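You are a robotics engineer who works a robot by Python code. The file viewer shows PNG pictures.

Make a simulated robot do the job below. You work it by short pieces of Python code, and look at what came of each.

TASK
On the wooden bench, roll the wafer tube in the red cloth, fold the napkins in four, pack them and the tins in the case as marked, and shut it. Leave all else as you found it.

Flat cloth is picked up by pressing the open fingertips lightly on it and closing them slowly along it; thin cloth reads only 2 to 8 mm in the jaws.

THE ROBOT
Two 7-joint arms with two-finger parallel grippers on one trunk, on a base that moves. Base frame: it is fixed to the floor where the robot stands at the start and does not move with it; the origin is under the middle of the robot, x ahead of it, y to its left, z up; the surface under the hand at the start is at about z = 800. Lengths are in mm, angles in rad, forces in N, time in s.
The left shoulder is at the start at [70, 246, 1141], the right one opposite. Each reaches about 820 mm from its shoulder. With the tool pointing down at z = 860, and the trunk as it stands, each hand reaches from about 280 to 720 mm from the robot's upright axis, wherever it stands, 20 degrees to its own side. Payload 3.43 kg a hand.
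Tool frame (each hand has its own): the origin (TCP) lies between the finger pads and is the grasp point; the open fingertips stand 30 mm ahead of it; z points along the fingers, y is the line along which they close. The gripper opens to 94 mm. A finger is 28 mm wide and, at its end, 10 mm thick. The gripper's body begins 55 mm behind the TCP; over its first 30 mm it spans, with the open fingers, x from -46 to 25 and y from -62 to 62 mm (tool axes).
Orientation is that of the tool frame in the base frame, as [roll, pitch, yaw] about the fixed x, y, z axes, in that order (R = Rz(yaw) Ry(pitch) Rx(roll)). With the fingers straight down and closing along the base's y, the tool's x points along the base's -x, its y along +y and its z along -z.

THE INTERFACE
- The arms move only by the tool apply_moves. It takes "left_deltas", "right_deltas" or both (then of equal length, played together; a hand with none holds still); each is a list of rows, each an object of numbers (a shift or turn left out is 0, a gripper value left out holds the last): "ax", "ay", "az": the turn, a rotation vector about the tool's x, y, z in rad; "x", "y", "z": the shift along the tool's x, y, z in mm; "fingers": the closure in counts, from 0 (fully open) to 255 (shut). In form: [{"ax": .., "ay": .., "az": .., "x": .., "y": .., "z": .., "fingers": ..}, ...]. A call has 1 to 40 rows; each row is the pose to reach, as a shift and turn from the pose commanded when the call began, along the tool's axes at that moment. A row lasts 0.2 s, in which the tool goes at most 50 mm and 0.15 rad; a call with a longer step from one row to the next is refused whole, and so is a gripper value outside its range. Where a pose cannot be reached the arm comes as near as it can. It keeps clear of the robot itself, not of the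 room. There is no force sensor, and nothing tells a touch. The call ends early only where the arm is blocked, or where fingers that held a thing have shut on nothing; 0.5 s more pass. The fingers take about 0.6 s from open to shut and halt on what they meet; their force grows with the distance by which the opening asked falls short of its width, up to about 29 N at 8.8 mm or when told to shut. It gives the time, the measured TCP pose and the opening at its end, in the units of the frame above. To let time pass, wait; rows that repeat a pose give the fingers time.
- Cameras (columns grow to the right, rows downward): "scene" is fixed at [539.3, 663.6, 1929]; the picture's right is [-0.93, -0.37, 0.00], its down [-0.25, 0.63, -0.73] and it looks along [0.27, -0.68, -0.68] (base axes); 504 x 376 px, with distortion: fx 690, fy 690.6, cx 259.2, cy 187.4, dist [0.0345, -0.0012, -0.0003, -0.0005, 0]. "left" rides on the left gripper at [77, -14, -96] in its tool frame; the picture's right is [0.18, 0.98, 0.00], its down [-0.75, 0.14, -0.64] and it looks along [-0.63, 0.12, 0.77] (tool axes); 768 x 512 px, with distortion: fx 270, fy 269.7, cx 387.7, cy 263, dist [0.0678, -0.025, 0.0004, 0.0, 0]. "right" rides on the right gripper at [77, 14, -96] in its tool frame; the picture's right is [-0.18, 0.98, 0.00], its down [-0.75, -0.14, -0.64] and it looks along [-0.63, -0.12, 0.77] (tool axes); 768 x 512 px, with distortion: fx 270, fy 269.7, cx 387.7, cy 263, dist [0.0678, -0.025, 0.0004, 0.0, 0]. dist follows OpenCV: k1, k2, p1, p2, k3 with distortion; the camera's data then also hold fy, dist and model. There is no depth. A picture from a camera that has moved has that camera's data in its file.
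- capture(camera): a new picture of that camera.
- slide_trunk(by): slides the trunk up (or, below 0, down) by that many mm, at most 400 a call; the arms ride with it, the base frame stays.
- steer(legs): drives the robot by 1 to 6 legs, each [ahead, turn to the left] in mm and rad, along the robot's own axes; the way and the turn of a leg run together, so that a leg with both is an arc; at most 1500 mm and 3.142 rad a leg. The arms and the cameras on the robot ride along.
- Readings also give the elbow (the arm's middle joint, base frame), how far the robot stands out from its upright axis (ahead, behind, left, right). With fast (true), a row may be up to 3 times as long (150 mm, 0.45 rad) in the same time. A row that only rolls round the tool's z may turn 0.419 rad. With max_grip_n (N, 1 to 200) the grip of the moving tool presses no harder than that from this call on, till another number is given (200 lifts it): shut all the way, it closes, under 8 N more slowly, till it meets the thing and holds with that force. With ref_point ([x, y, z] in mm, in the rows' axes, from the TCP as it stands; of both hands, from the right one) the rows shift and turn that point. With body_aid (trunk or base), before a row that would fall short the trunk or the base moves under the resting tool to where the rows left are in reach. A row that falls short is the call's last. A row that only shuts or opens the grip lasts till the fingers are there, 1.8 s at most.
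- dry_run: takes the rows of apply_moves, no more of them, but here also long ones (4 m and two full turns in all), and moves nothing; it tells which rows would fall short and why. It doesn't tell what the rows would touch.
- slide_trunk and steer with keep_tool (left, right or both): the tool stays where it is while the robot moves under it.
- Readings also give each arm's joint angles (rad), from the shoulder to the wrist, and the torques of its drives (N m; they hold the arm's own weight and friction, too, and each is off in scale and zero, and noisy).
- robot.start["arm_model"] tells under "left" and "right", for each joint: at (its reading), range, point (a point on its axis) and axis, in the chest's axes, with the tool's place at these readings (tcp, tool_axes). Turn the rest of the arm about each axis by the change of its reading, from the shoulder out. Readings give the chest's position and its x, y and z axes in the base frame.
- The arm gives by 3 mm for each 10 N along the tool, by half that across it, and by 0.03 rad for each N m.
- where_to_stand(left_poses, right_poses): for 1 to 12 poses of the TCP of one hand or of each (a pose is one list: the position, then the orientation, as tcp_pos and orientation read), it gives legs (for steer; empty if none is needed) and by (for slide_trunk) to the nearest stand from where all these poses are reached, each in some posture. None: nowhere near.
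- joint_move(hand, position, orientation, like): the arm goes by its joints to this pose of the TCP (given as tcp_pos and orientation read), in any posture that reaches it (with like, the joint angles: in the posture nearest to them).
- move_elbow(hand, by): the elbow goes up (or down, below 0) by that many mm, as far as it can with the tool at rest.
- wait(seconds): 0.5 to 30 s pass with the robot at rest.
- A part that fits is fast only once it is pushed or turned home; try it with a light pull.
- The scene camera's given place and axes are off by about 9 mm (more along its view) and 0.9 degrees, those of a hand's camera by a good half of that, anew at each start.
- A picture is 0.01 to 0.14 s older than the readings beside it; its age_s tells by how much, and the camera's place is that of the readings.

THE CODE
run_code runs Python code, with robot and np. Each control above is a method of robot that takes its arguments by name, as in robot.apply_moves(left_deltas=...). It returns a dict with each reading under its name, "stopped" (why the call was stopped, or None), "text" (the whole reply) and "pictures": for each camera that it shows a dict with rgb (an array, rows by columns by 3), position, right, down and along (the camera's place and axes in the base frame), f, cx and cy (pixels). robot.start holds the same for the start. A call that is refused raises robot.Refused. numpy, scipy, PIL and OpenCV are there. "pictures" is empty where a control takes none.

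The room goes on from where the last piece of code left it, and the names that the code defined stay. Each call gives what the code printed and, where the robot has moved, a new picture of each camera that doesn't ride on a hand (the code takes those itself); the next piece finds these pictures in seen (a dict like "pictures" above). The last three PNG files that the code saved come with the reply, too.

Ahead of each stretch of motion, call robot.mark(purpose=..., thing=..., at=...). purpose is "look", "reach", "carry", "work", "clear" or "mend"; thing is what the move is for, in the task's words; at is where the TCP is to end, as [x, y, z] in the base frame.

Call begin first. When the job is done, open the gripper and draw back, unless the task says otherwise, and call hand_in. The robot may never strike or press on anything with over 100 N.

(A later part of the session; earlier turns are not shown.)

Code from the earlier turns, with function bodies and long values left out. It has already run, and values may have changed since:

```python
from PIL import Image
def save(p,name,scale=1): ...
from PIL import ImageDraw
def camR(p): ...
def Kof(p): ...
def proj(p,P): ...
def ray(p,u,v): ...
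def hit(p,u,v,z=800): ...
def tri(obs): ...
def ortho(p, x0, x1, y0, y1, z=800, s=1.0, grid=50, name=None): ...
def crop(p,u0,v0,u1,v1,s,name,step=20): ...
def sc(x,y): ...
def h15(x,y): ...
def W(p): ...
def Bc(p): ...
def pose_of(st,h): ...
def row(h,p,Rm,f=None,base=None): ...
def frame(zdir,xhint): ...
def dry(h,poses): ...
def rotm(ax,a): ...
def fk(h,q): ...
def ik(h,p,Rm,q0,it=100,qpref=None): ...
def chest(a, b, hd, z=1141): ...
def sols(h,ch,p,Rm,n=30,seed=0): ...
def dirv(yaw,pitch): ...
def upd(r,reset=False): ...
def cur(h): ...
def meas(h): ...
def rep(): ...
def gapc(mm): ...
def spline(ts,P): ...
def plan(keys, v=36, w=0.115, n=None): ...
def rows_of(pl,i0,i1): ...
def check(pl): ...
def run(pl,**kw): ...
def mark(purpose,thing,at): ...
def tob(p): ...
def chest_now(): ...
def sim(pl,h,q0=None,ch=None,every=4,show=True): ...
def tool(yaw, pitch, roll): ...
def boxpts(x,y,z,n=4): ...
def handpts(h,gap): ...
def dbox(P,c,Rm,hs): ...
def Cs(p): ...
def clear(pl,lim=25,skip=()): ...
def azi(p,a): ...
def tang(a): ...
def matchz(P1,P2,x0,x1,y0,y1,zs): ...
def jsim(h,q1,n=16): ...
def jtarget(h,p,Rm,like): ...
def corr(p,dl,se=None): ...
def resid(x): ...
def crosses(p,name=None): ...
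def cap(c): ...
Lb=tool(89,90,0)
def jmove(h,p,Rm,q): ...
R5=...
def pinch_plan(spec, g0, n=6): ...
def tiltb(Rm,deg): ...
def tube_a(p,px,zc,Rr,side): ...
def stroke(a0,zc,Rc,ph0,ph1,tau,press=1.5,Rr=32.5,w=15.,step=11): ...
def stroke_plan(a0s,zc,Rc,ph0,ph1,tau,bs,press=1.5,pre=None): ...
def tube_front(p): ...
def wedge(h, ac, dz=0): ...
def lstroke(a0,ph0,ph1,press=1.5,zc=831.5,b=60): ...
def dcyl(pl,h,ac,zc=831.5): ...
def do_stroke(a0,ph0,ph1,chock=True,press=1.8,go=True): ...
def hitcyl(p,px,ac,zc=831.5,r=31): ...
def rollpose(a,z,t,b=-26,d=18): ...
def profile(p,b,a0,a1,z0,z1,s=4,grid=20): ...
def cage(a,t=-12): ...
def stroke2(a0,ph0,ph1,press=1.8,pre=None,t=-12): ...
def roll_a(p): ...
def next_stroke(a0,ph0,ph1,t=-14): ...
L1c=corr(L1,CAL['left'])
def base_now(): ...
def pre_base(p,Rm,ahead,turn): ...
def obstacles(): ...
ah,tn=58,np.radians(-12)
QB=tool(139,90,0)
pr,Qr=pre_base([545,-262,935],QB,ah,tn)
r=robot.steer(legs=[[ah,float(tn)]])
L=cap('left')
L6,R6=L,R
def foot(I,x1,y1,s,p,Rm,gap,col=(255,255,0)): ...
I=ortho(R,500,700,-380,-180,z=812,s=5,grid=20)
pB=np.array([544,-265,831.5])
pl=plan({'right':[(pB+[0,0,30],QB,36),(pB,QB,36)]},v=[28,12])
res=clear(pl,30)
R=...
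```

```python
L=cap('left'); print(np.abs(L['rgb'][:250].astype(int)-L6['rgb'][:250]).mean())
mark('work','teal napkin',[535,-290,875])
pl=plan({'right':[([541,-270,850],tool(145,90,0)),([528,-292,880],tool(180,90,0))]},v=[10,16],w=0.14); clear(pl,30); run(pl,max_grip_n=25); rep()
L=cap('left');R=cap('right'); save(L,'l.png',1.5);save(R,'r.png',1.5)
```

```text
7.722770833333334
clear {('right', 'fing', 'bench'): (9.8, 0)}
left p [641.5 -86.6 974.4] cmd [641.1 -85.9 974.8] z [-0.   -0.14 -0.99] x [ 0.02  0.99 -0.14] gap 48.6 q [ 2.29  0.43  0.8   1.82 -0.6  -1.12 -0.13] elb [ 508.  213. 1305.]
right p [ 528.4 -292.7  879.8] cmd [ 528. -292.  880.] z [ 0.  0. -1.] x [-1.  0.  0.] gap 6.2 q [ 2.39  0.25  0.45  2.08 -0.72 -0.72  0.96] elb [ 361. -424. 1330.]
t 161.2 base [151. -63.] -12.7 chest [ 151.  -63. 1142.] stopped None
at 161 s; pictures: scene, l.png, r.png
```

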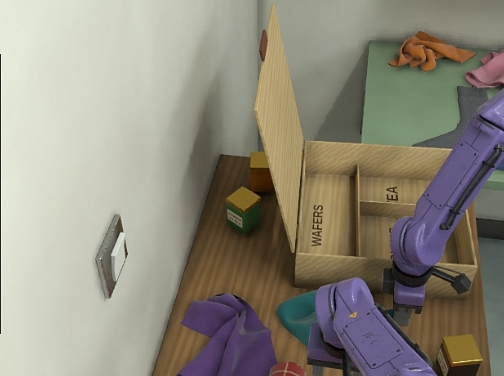

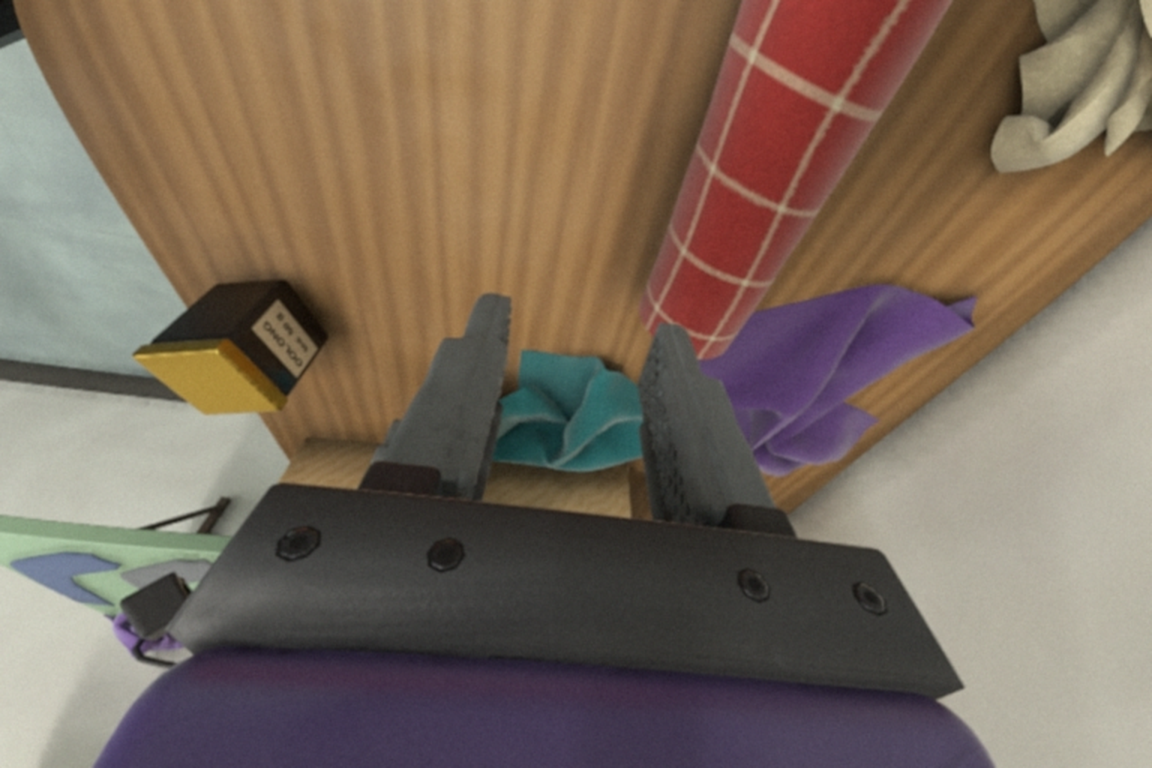

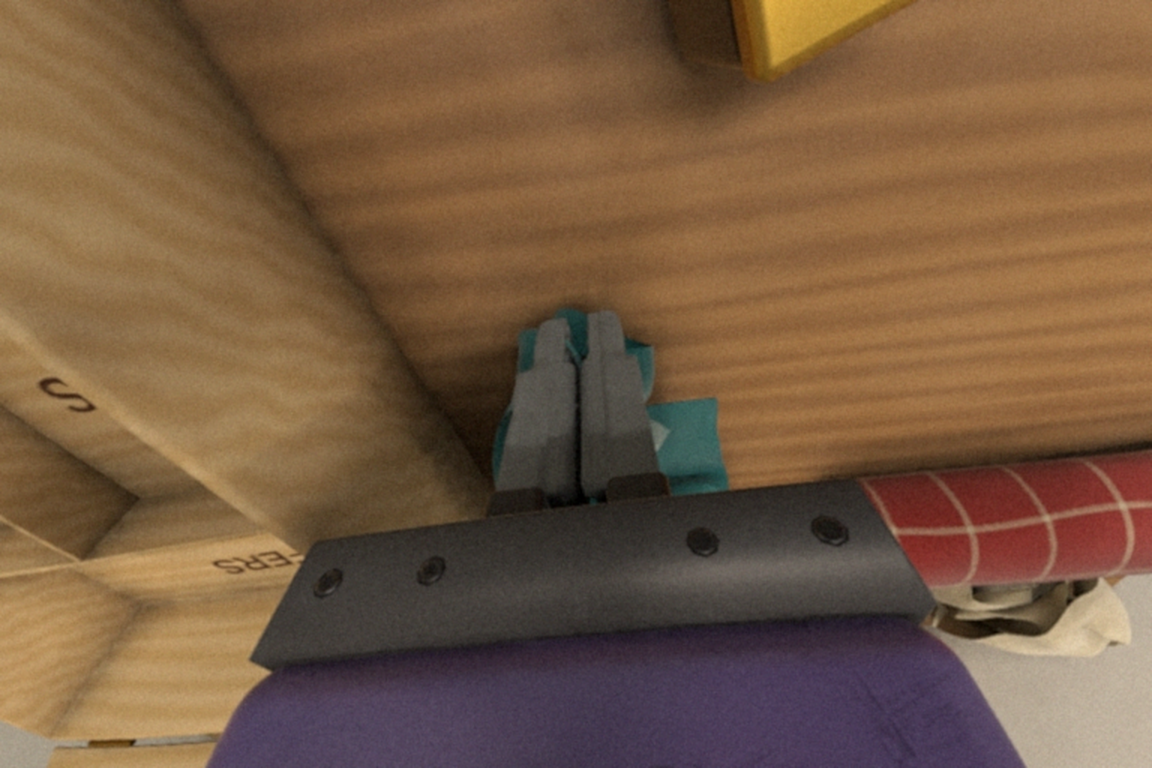

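```python
pA=np.array([640,-243,827.5])
pl=plan({'right':[([505,-322,895],tool(205,90,0)),([498,-330,898],tool(215,90,0))],'left':[([641,-215,905],tiltb(Lb,.25),46),(pA+[0,0,35],None,46)]},v=[32,22],w=0.14)
res=clear(pl,30)
if check(pl) and all(v[0]>12 for v in res.values()):
    mark('reach','teal napkin',pA); run(pl,max_grip_n=25); rep()
    L=cap('left');R=cap('right'); save(L,'l.png',1.5)
    I=ortho(L,540,720,-340,-160,z=803,s=5,grid=20); foot(I,720,-160,5,pA,Lb,46); I.save('m.png')
```

```text
clear {'hands': (42, 5)}
8 rows: every row is in reach
left p [ 639.9 -243.7  862.3] cmd [ 640.  -243.   862.5] z [-0.  0. -1.] x [0.02 1.   0.  ] gap 45.6 q [ 1.89 -0.19  0.8   1.16 -0.52 -1.21 -0.03] elb [ 522.   28. 1210.]
right p [ 498.2 -330.6  897.9] cmd [ 498. -330.  898.] z [ 0.  0. -1.] x [-0.82 -0.58 -0.  ] gap 6.2 q [ 2.45  0.52  0.44  2.21 -0.9  -0.88  0.45] elb [ 317. -489. 1322.]
t 163.4 base [151. -63.] -12.7 chest [ 151.  -63. 1141.] stopped None
at 163 s; pictures: scene, l.png, m.png
```

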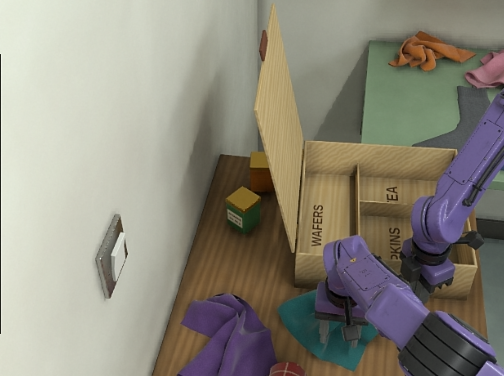

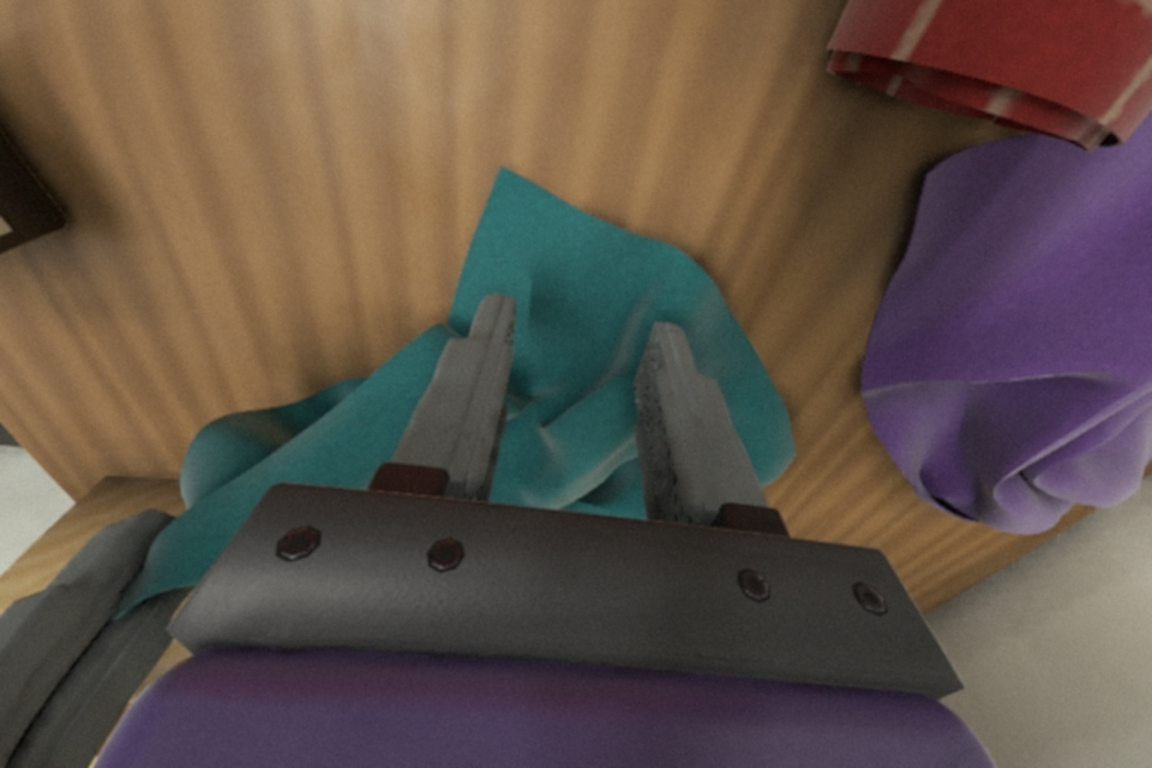

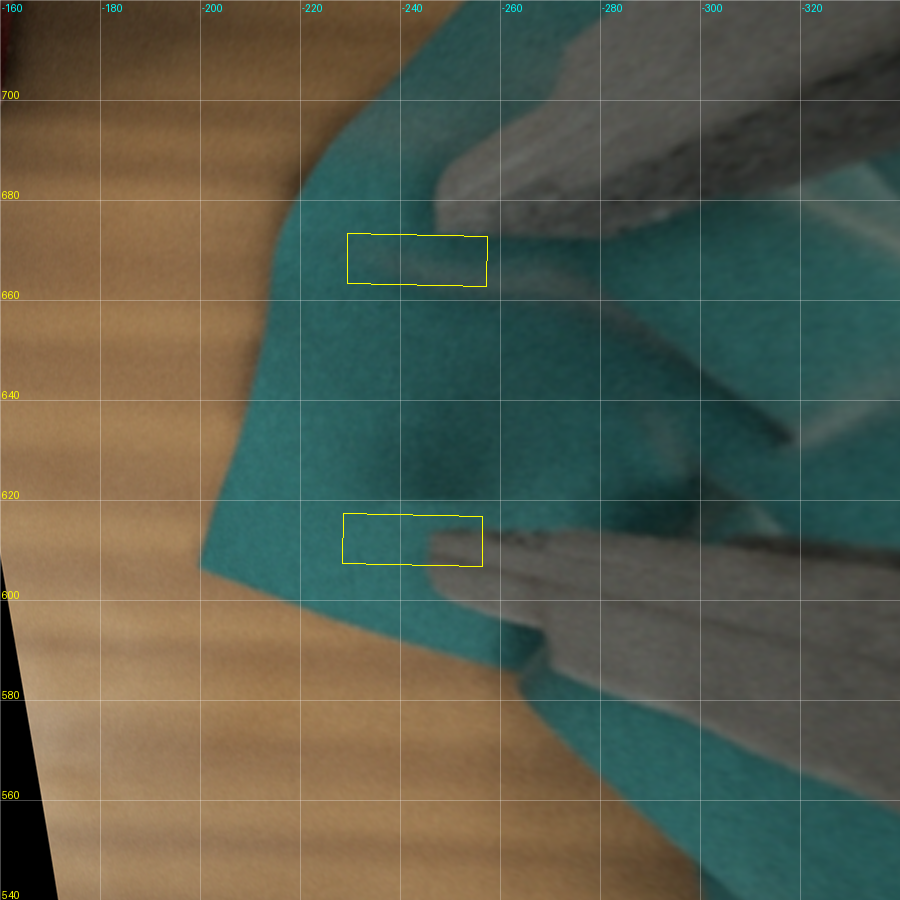

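```python
def corner_pinch(A,edge_yaw,side,W_=46,inset=16,cover=6,z=827.5,tilt=0.25):
    # A corner; edge_yaw: heading of the held edge away from A; side +1: cloth lies to the left of that heading
    e=np.array([np.cos(np.radians(edge_yaw)),np.sin(np.radians(edge_yaw)),0]); nrm=side*np.array([-e[1],e[0],0])
    p=np.array([A[0],A[1],z])+e*inset+nrm*(cover+W_/2)
    Q=frame([0,0,-1],-e); Q=rotm(np.cross([0,0,1],nrm),np.radians(tilt))@Q
    return p,Q,nrm
pA,QA,nA=corner_pinch([606.5,-200],-108,1); print(pA,QA[:,0],QA[:,2])
pl=plan({'left':[(pA+[0,0,16],QA,46),(pA,QA,46)]},v=[16,7]); res=clear(pl,30)
if check(pl):
    mark('reach','teal napkin',pA); run(pl); rep()
    run(pinch_plan({'left':nA*8+[0,0,1]},46,n=7),max_grip_n=25); rep()
    L=cap('left'); save(L,'l.png',1.5)
```

```text
[ 629.14 -224.18  827.5 ] [ 0.31  0.95 -0.  ] [-0.  0. -1.]
clear {('left', 'fing', 'bench'): (-2.6, 5)}
6 rows: every row is in reach
left p [ 628.8 -225.2  831.2] cmd [ 629.1 -224.2  827.5] z [ 0. -0. -1.] x [0.31 0.95 0.  ] gap 45.5 q [ 1.84 -0.13  0.82  1.26 -0.67 -1.13 -0.26] elb [ 532.   43. 1198.]
right p [ 497.6 -330.1  898. ] cmd [ 498. -330.  898.] z [ 0.  0. -1.] x [-0.82 -0.57 -0.  ] gap 6.2 q [ 2.44  0.52  0.44  2.2  -0.9  -0.88  0.45] elb [ 318. -488. 1323.]
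t 165.0 base [151. -63.] -12.7 chest [ 150.  -63. 1142.] stopped None
left p [ 636.1 -227.2  831.3] cmd [ 636.7 -226.7  828.5] z [-0.  0. -1.] x [0.31 0.95 0.  ] gap 2.0 q [ 1.82 -0.14  0.82  1.21 -0.65 -1.15 -0.29] elb [ 533.   41. 1193.]
right p [ 497.7 -330.   898. ] cmd [ 498. -330.  898.] z [ 0.  0. -1.] x [-0.82 -0.57 -0.  ] gap 6.2 q [ 2.45  0.52  0.44  2.2  -0.9  -0.88  0.45] elb [ 318. -488. 1323.]
t 168.8 base [151. -63.] -12.7 chest [ 150.  -63. 1142.] stopped None
at 169 s; pictures: scene, l.png
```

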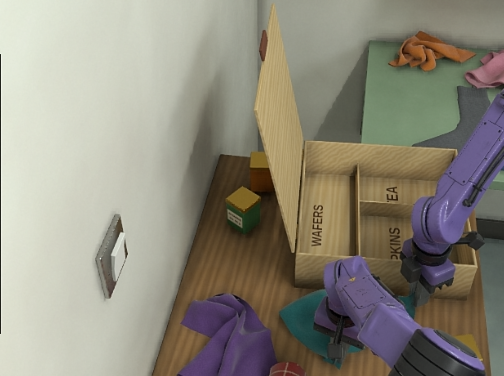

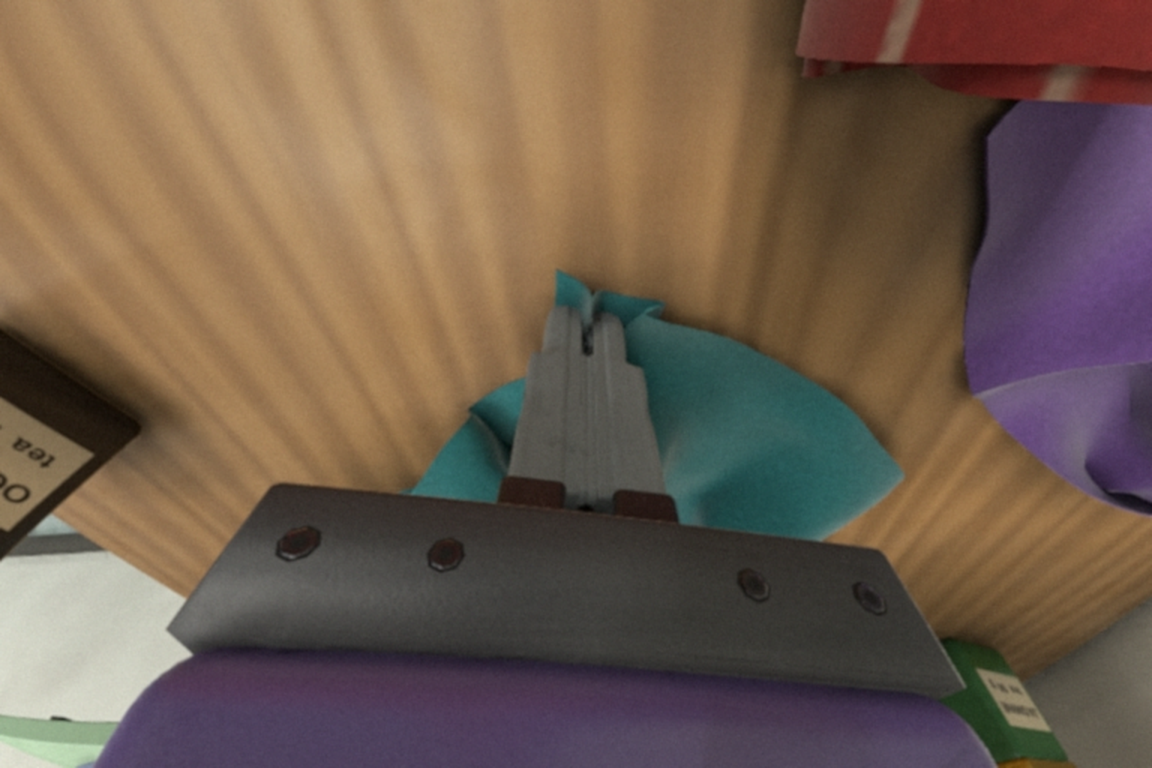

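```python
QL0=tool(90,90,0);QR0=tool(-90,90,0)
pl=plan({'left':[([630,-215,880],None),([600,-160,1000],QL0),([545,-103,1110],QL0)],'right':[([505,-328,925],tool(228,90,0)),([530,-318,1010],tool(255,90,0)),([545,-303,1110],QR0)]},v=[18,32,32],w=0.13)
res=clear(pl,30)
if check(pl):
    mark('work','teal napkin',[545,-103,1110]); run(pl,max_grip_n=25); rep()
    L=cap('left');R=cap('right'); save(L,'l.png',1.5);save(R,'r.png',1.5); save(seen['scene'] if False else cap('scene'),'s.png',2.5)
```

```text
clear {('left', 'fing', 'bench'): (10.5, 0), 'hands': (54, 3)}
13 rows: every row is in reach
left p [ 545.  -104.2 1109.8] cmd [ 545. -103. 1110.] z [-0.  0. -1.] x [0. 1. 0.] gap 2.0 q [ 2.64  0.35  0.95  1.9  -0.2  -1.5   0.15] elb [ 436.  203. 1379.]
right p [ 545.2 -303.3 1110. ] cmd [ 545. -303. 1110.] z [ 0.    0.01 -1.  ] x [ 0. -1. -0.] gap 6.1 q [ 2.61  0.62  0.84  1.91 -0.32 -1.64 -0.4 ] elb [ 273. -495. 1346.]
t 172.0 base [151. -63.] -12.7 chest [ 151.  -63. 1141.] stopped None
at 173 s; pictures: scene, l.png, r.png, s.png
```

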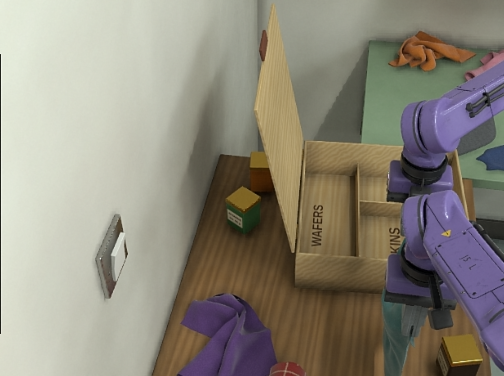

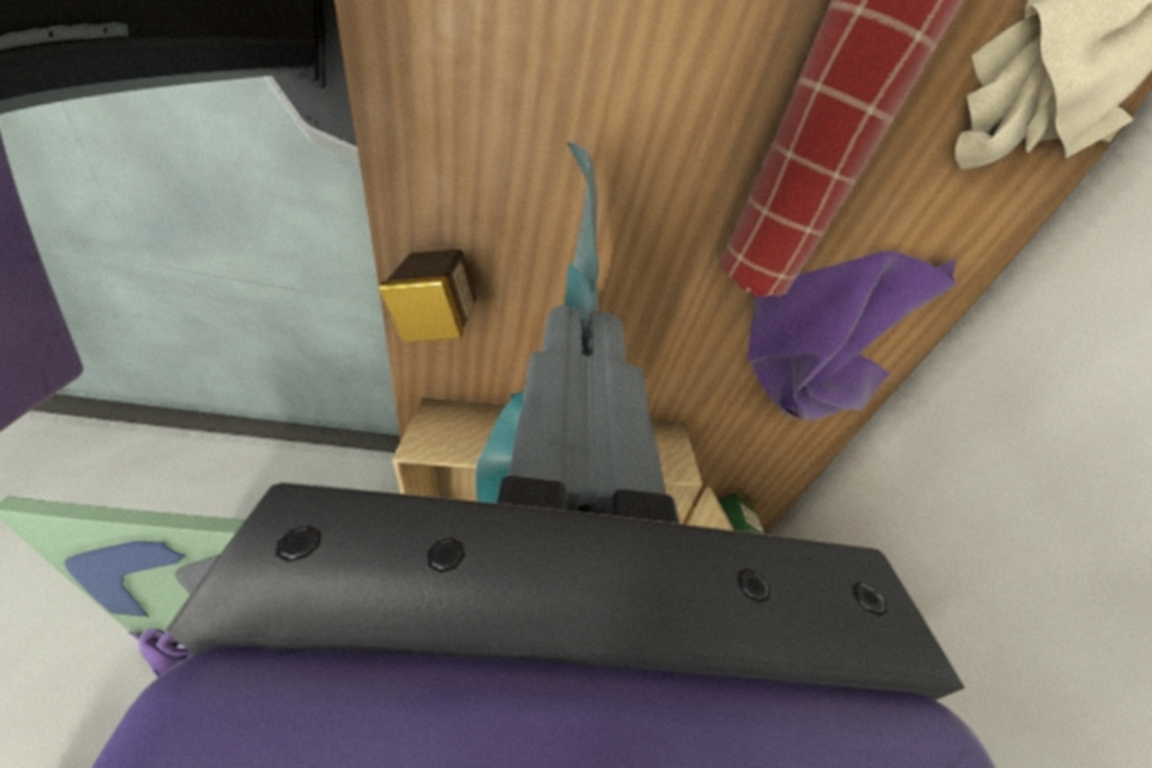

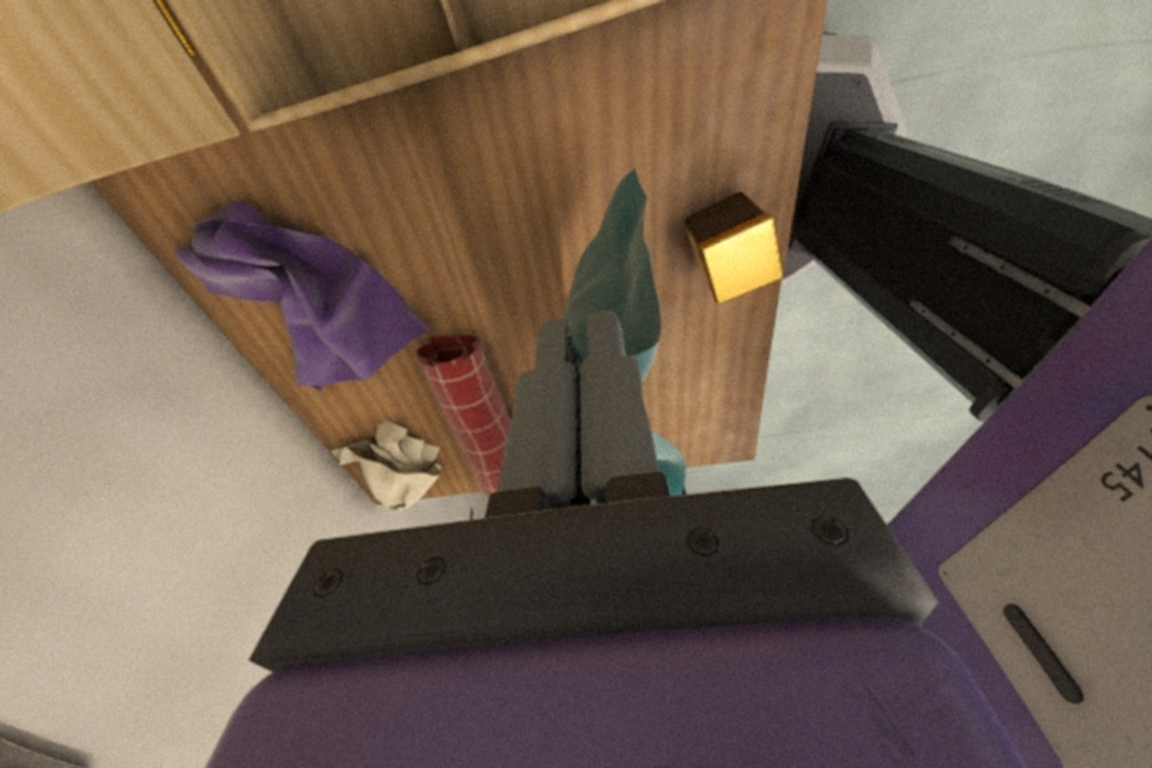

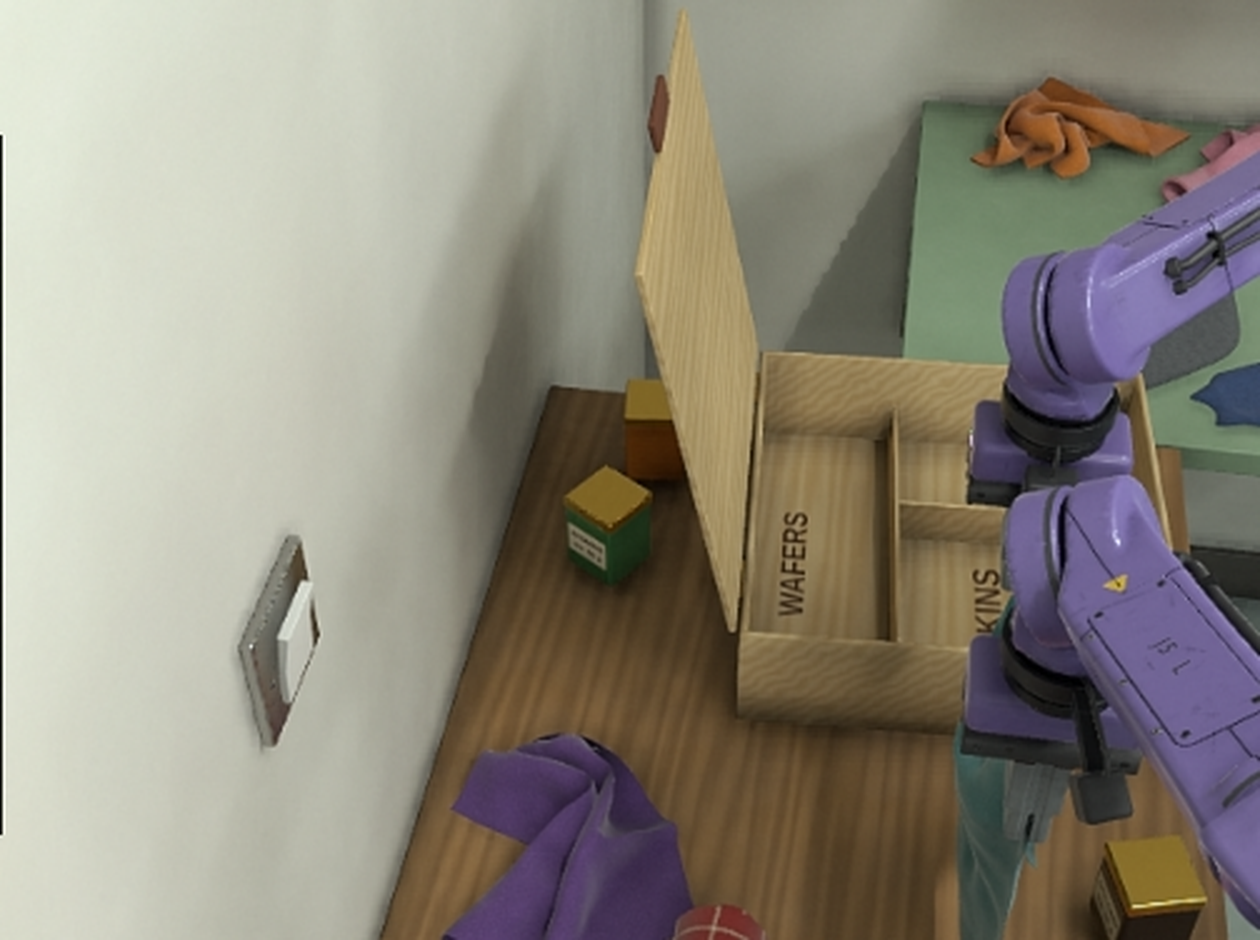

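```python
for z in (880,860,840,820): print(z,hit(L,*h15(569,143),z).round(),hit(R,*h15(634,169),z).round())
print('sag',tri([(L,*h15(478,470)),(R,*h15(685,465))]))
crop(L,330,80,450,340,4,'l.png');crop(R,340,90,480,340,4,'r.png');
```

```text
880 [533. -76. 880.] [ 505. -311.  880.]
860 [533. -79. 860.] [ 503. -306.  860.]
840 [533. -82. 840.] [ 502. -302.  840.]
820 [533. -85. 820.] [ 500. -297.  820.]
sag (array([ 507.53, -203.38, 1064.43]), [1.2, 1.2])
at 173 s; pictures: l.png, r.png
```

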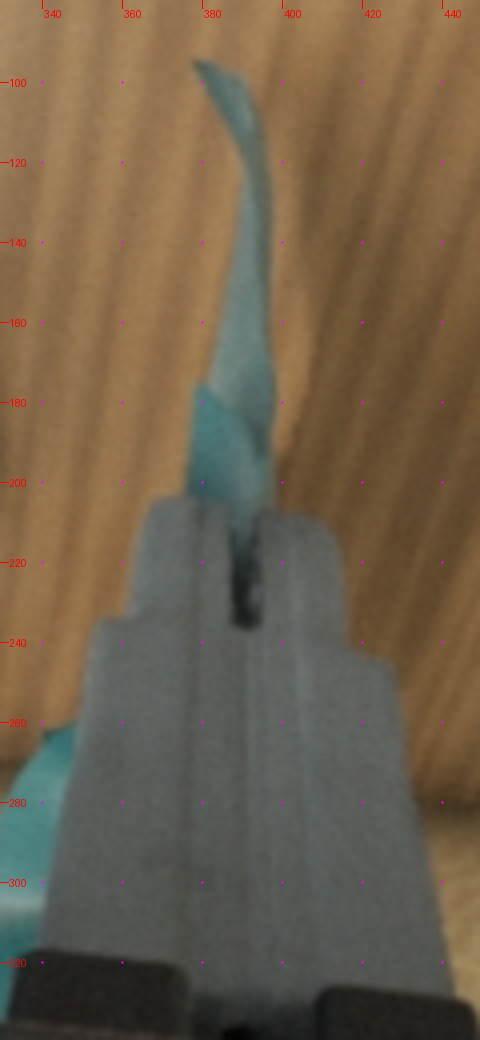

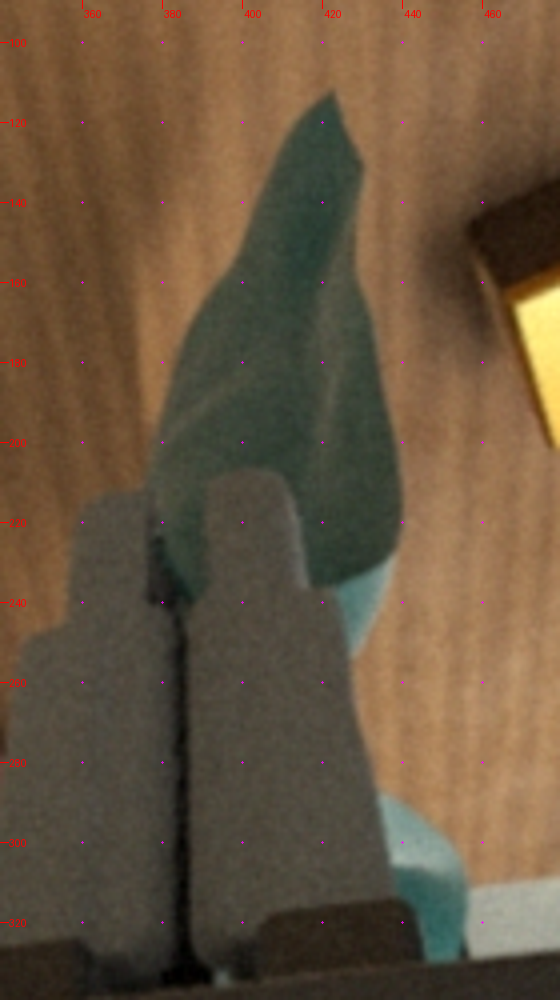

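```python
bl,br=-97,-312
path=[(522,1062),(560,1018),(618,966),(662,938)]
pl=plan({'left':[([a,bl,z],QL0) for a,z in path],'right':[([a,br,z],QR0) for a,z in path]},v=[18,16,18,16])
res=clear(pl,30)
if check(pl):
    mark('work','teal napkin',[662,bl,938]); run(pl,max_grip_n=25); rep()
    L=cap('left');R=cap('right'); save(L,'l.png',1.5);save(R,'r.png',1.5)
    M=Image.new('RGB',(1500,750)); M.paste(ortho(L,450,750,-360,-60,z=802,s=2.5,grid=20),(0,0)); M.paste(ortho(R,450,750,-360,-60,z=802,s=2.5,grid=20),(750,0)); M.save('m.png')
```

```text
clear {'hands': (93, 0)}
16 rows: every row is in reach
left p [662.2 -97.7 937.5] cmd [662. -97. 938.] z [-0.  0. -1.] x [0. 1. 0.] gap 2.0 q [ 2.19  0.26  0.76  1.65 -0.59 -1.19 -0.08] elb [ 524.  162. 1289.]
right p [ 662.5 -312.5  938.1] cmd [ 662. -312.  938.] z [ 0.  0. -1.] x [ 0. -1. -0.] gap 6.1 q [ 2.08  0.4   0.83  1.51 -0.64 -1.33 -0.62] elb [ 391. -463. 1257.]
t 178.5 base [151. -63.] -12.7 chest [ 151.  -63. 1142.] stopped None
at 179 s; pictures: scene, l.png, r.png, m.png
```

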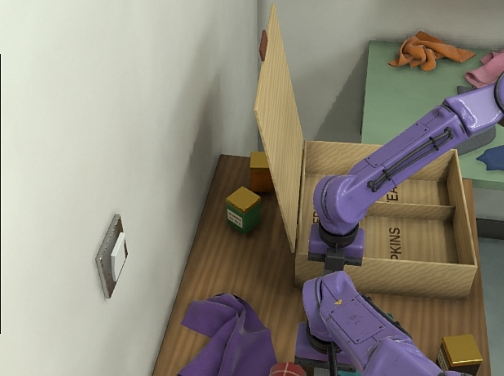

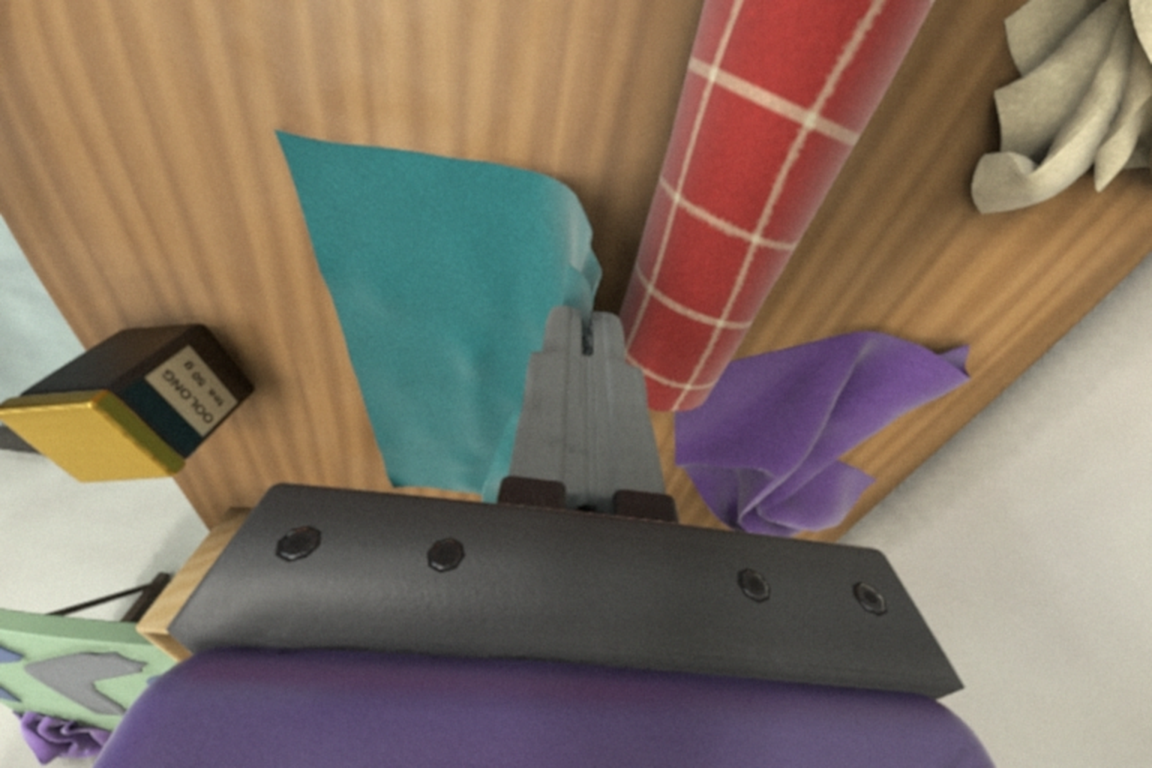

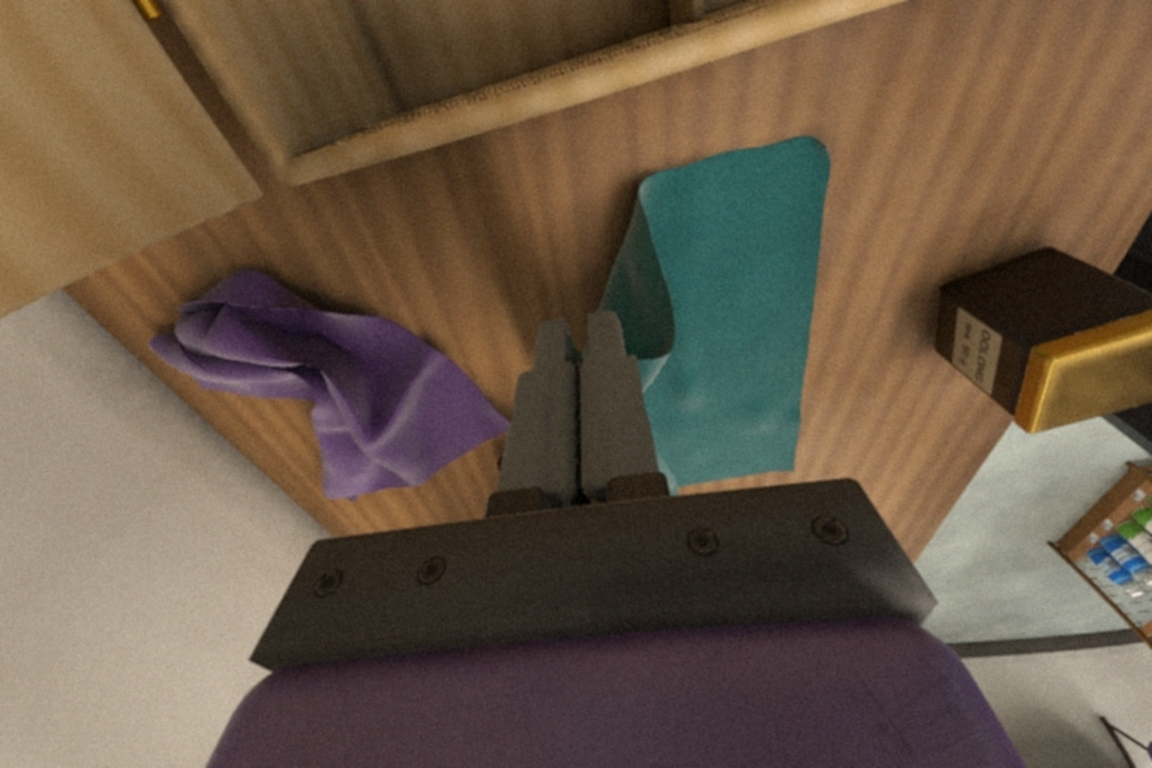

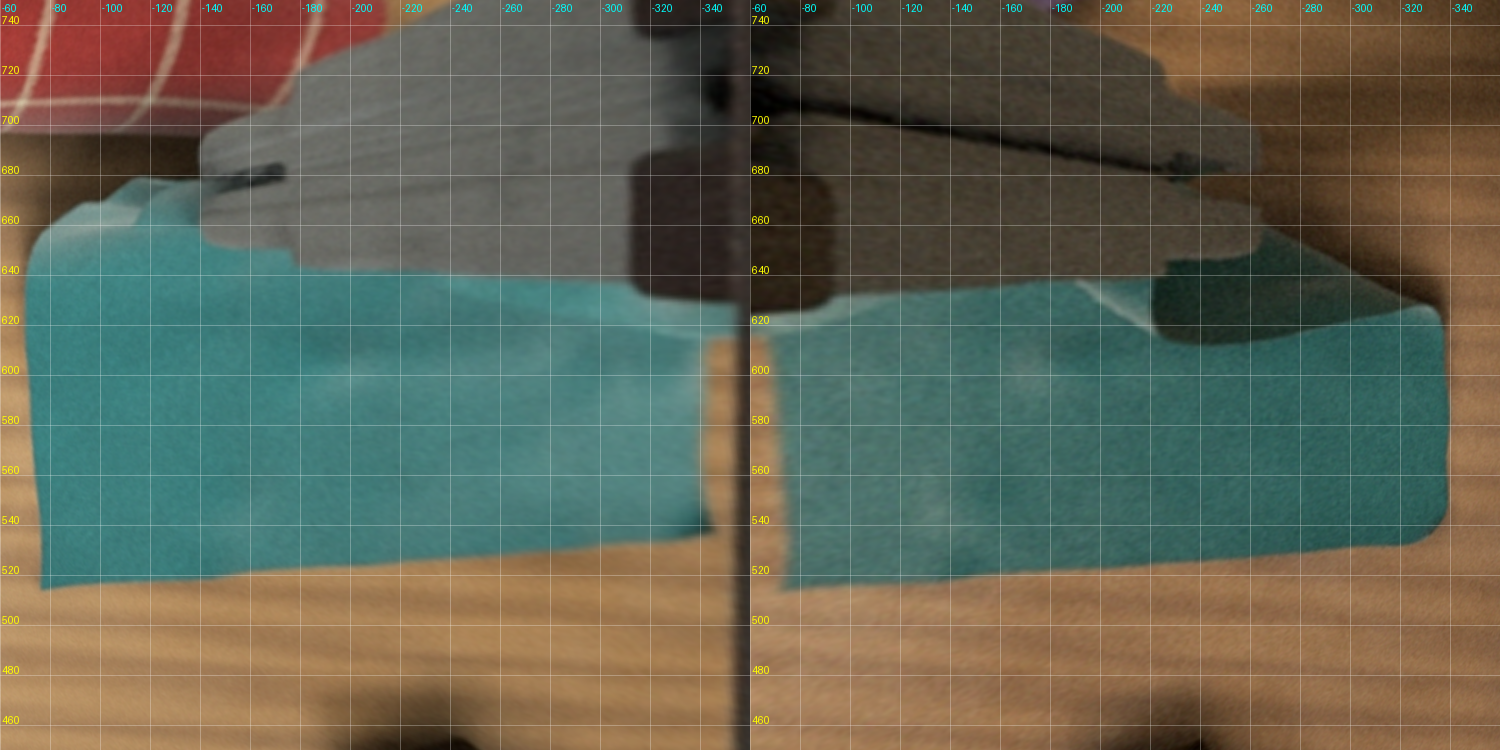

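```python
crop(L,300,90,450,340,4.2,'l.png');crop(R,340,90,490,340,4.2,'r.png')
print(hit(L,*h15(275,129),801.5),hit(R,*h15(794,470),801.5),tri([(L,*h15(391,487)),(R,*h15(826,148))]))
```

```text
[514.06 -76.13 801.5 ] [513.03 -73.04 801.5 ] (array([ 539.64, -333.6 ,  810.59]), [0.1, 0.1])
at 179 s; pictures: l.png, r.png
```

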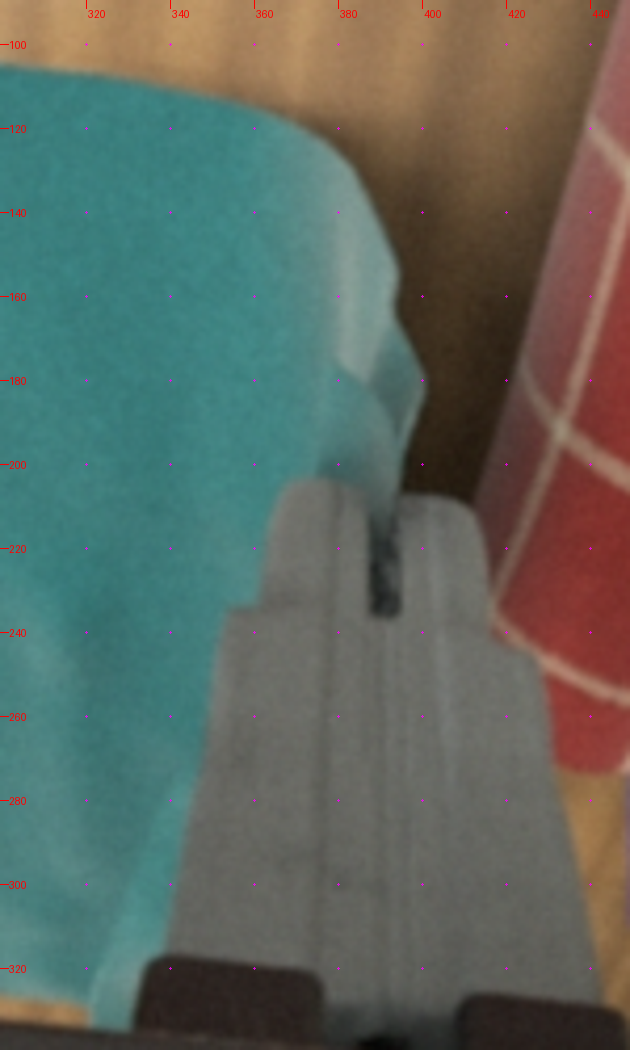

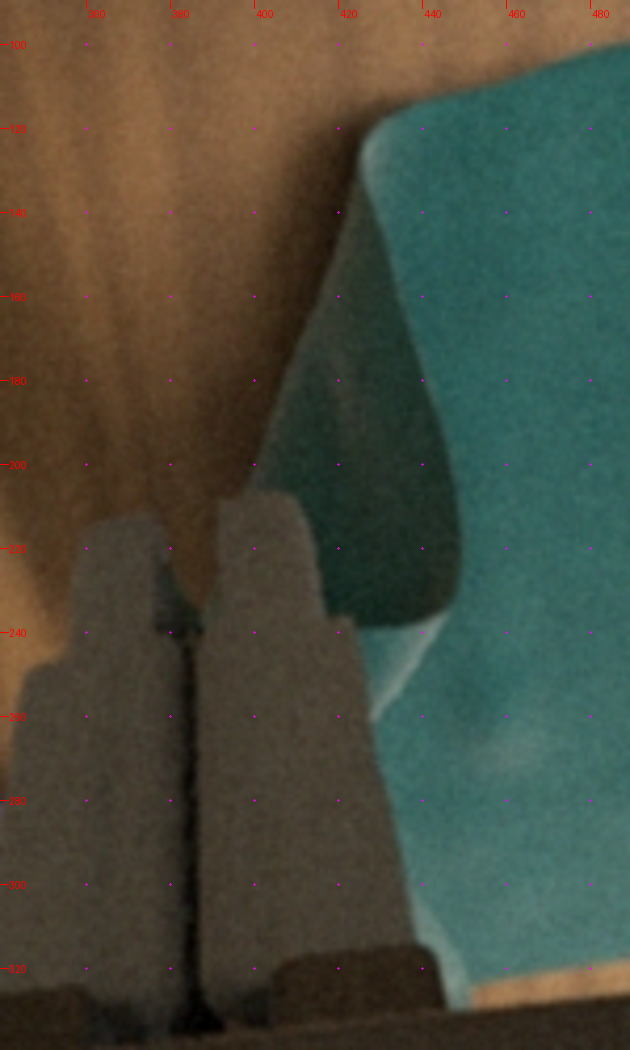

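```python
tl=[(652,-94,903),(596,-93,888),(558,-92,853),(539,-91,816)]
tr=[(668,-326,882),(632,-329,866),(603,-329,841),(588,-329,816)]
pl=plan({'left':[(np.array(t)+[0,0,30],tool(93,90,0)) for t in tl],'right':[(np.array(t)+[0,0,30],tool(-85,90,0)) for t in tr]},v=[14,20,18,12])
res=clear(pl,30)
if check(pl) and all(v[0]>10 for v in res.values()):
    mark('work','teal napkin',[539,-91,846]); run(pl,max_grip_n=25); rep()
    L=cap('left');R=cap('right'); save(L,'l.png',1.5);save(R,'r.png',1.5)
    M=Image.new('RGB',(1500,750)); M.paste(ortho(L,450,750,-360,-60,z=803,s=2.5,grid=20),(0,0)); M.paste(ortho(R,450,750,-360,-60,z=803,s=2.5,grid=20),(750,0)); M.save('m.png')
```

```text
clear {('left', 'fing', 'bench'): (16.0, 12), ('right', 'fing', 'bench'): (16.0, 12), ('right', 'cam', 'caseL'): (24.1, 12), 'hands': (108, 0)}
13 rows: every row is in reach
left p [539.4 -92.6 846.7] cmd [539. -91. 846.] z [ 0. -0. -1.] x [-0.05  1.   -0.  ] gap 2.0 q [ 2.22  0.09  0.65  2.03 -0.9  -0.73  0.25] elb [ 515.  117. 1298.]
right p [ 587.5 -328.2  846.3] cmd [ 588. -329.  846.] z [-0.    0.01 -1.  ] x [ 0.09 -1.   -0.01] gap 6.1 q [ 2.02  0.53  0.71  1.8  -0.98 -1.06 -0.59] elb [ 375. -499. 1233.]
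t 181.5 base [151. -63.] -12.7 chest [ 151.  -63. 1142.] stopped None
at 182 s; pictures: scene, l.png, r.png, m.png
```

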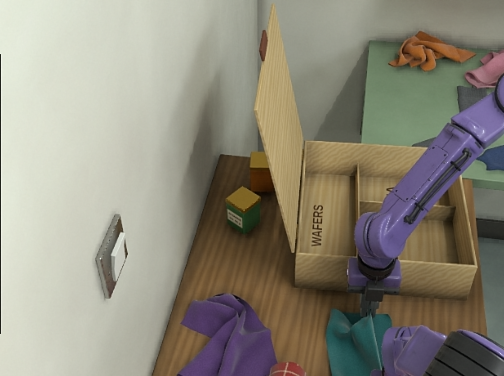

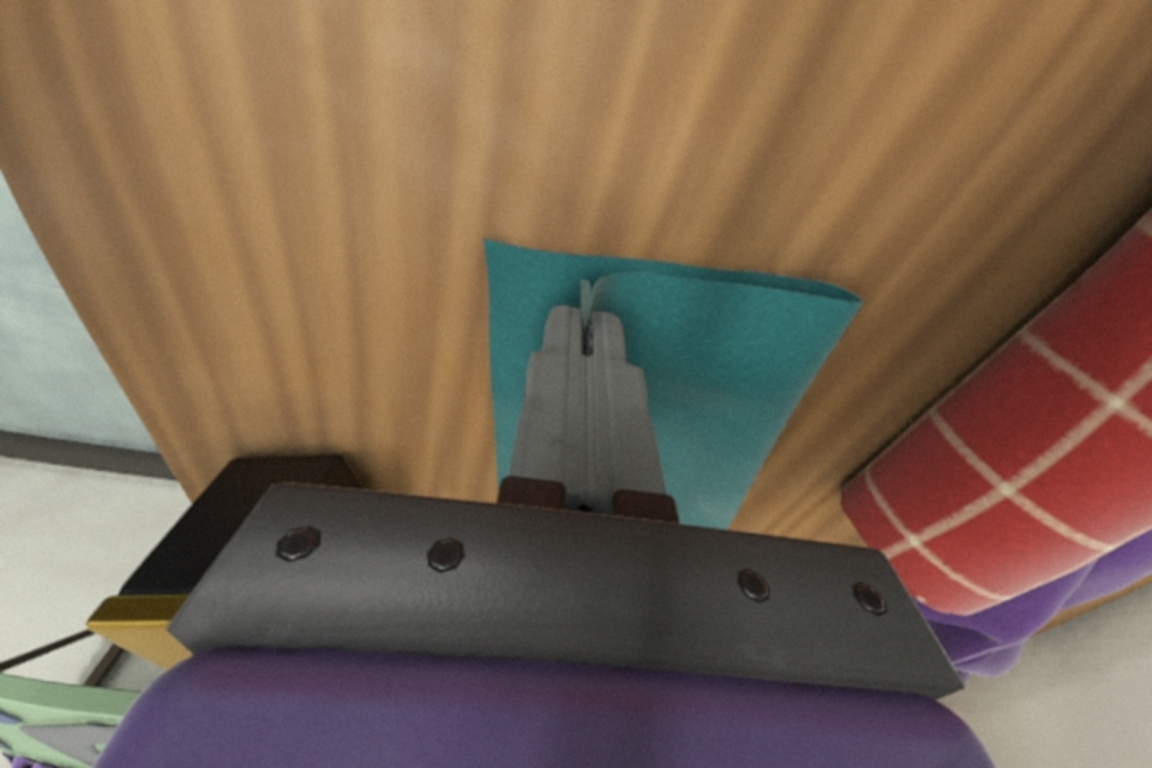

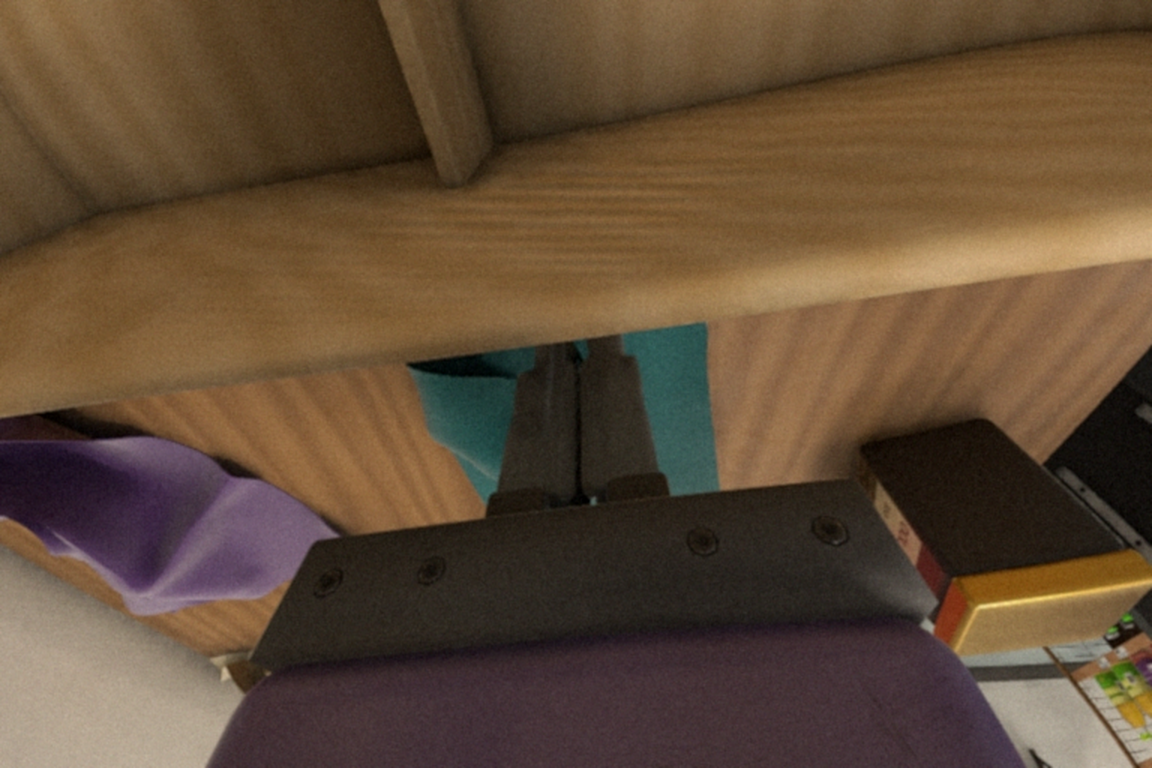

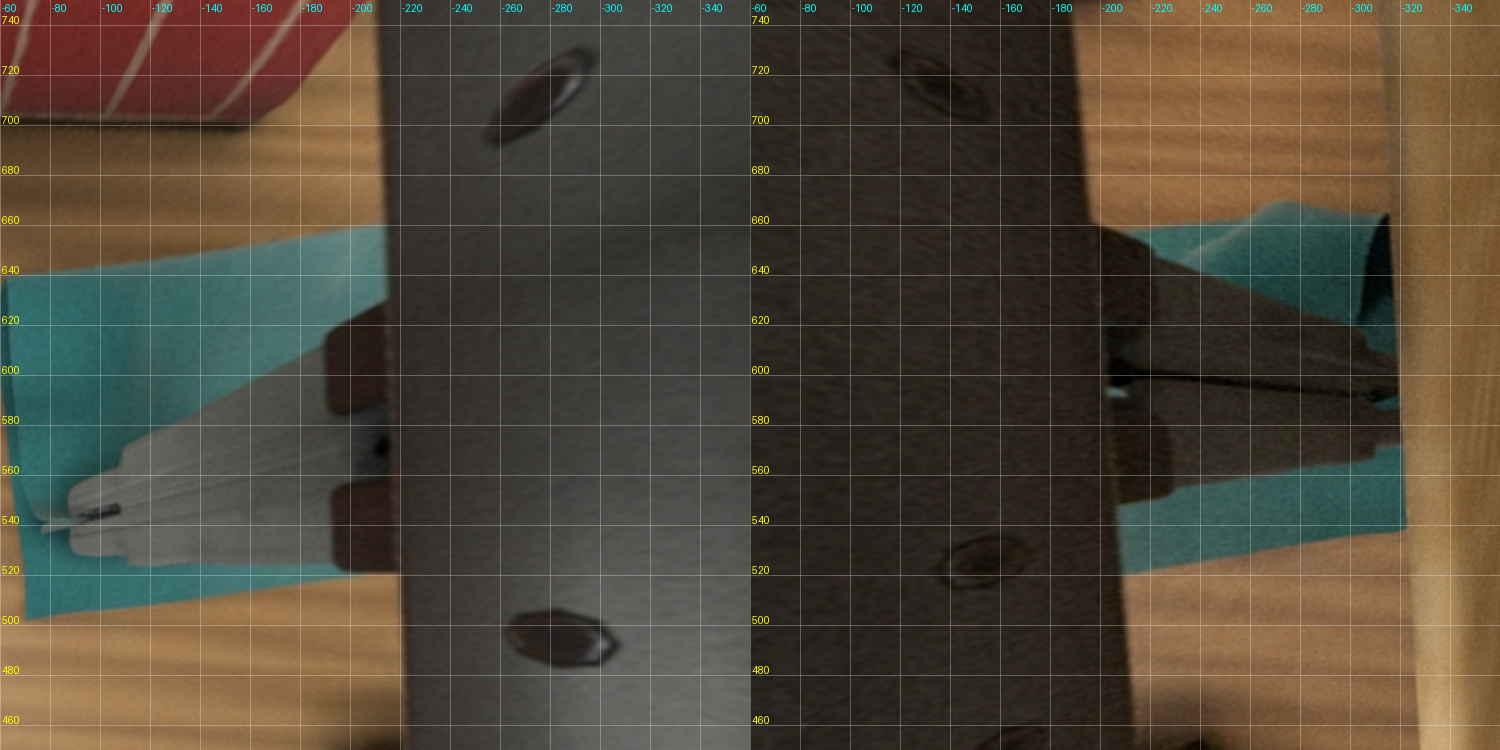

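```python
S=cap('scene'); crop(S,310,280,430,376,9,'s.png',10); crop(R,250,190,500,345,5,'r.png',10);
```

```text
at 182 s; pictures: s.png, r.png
```

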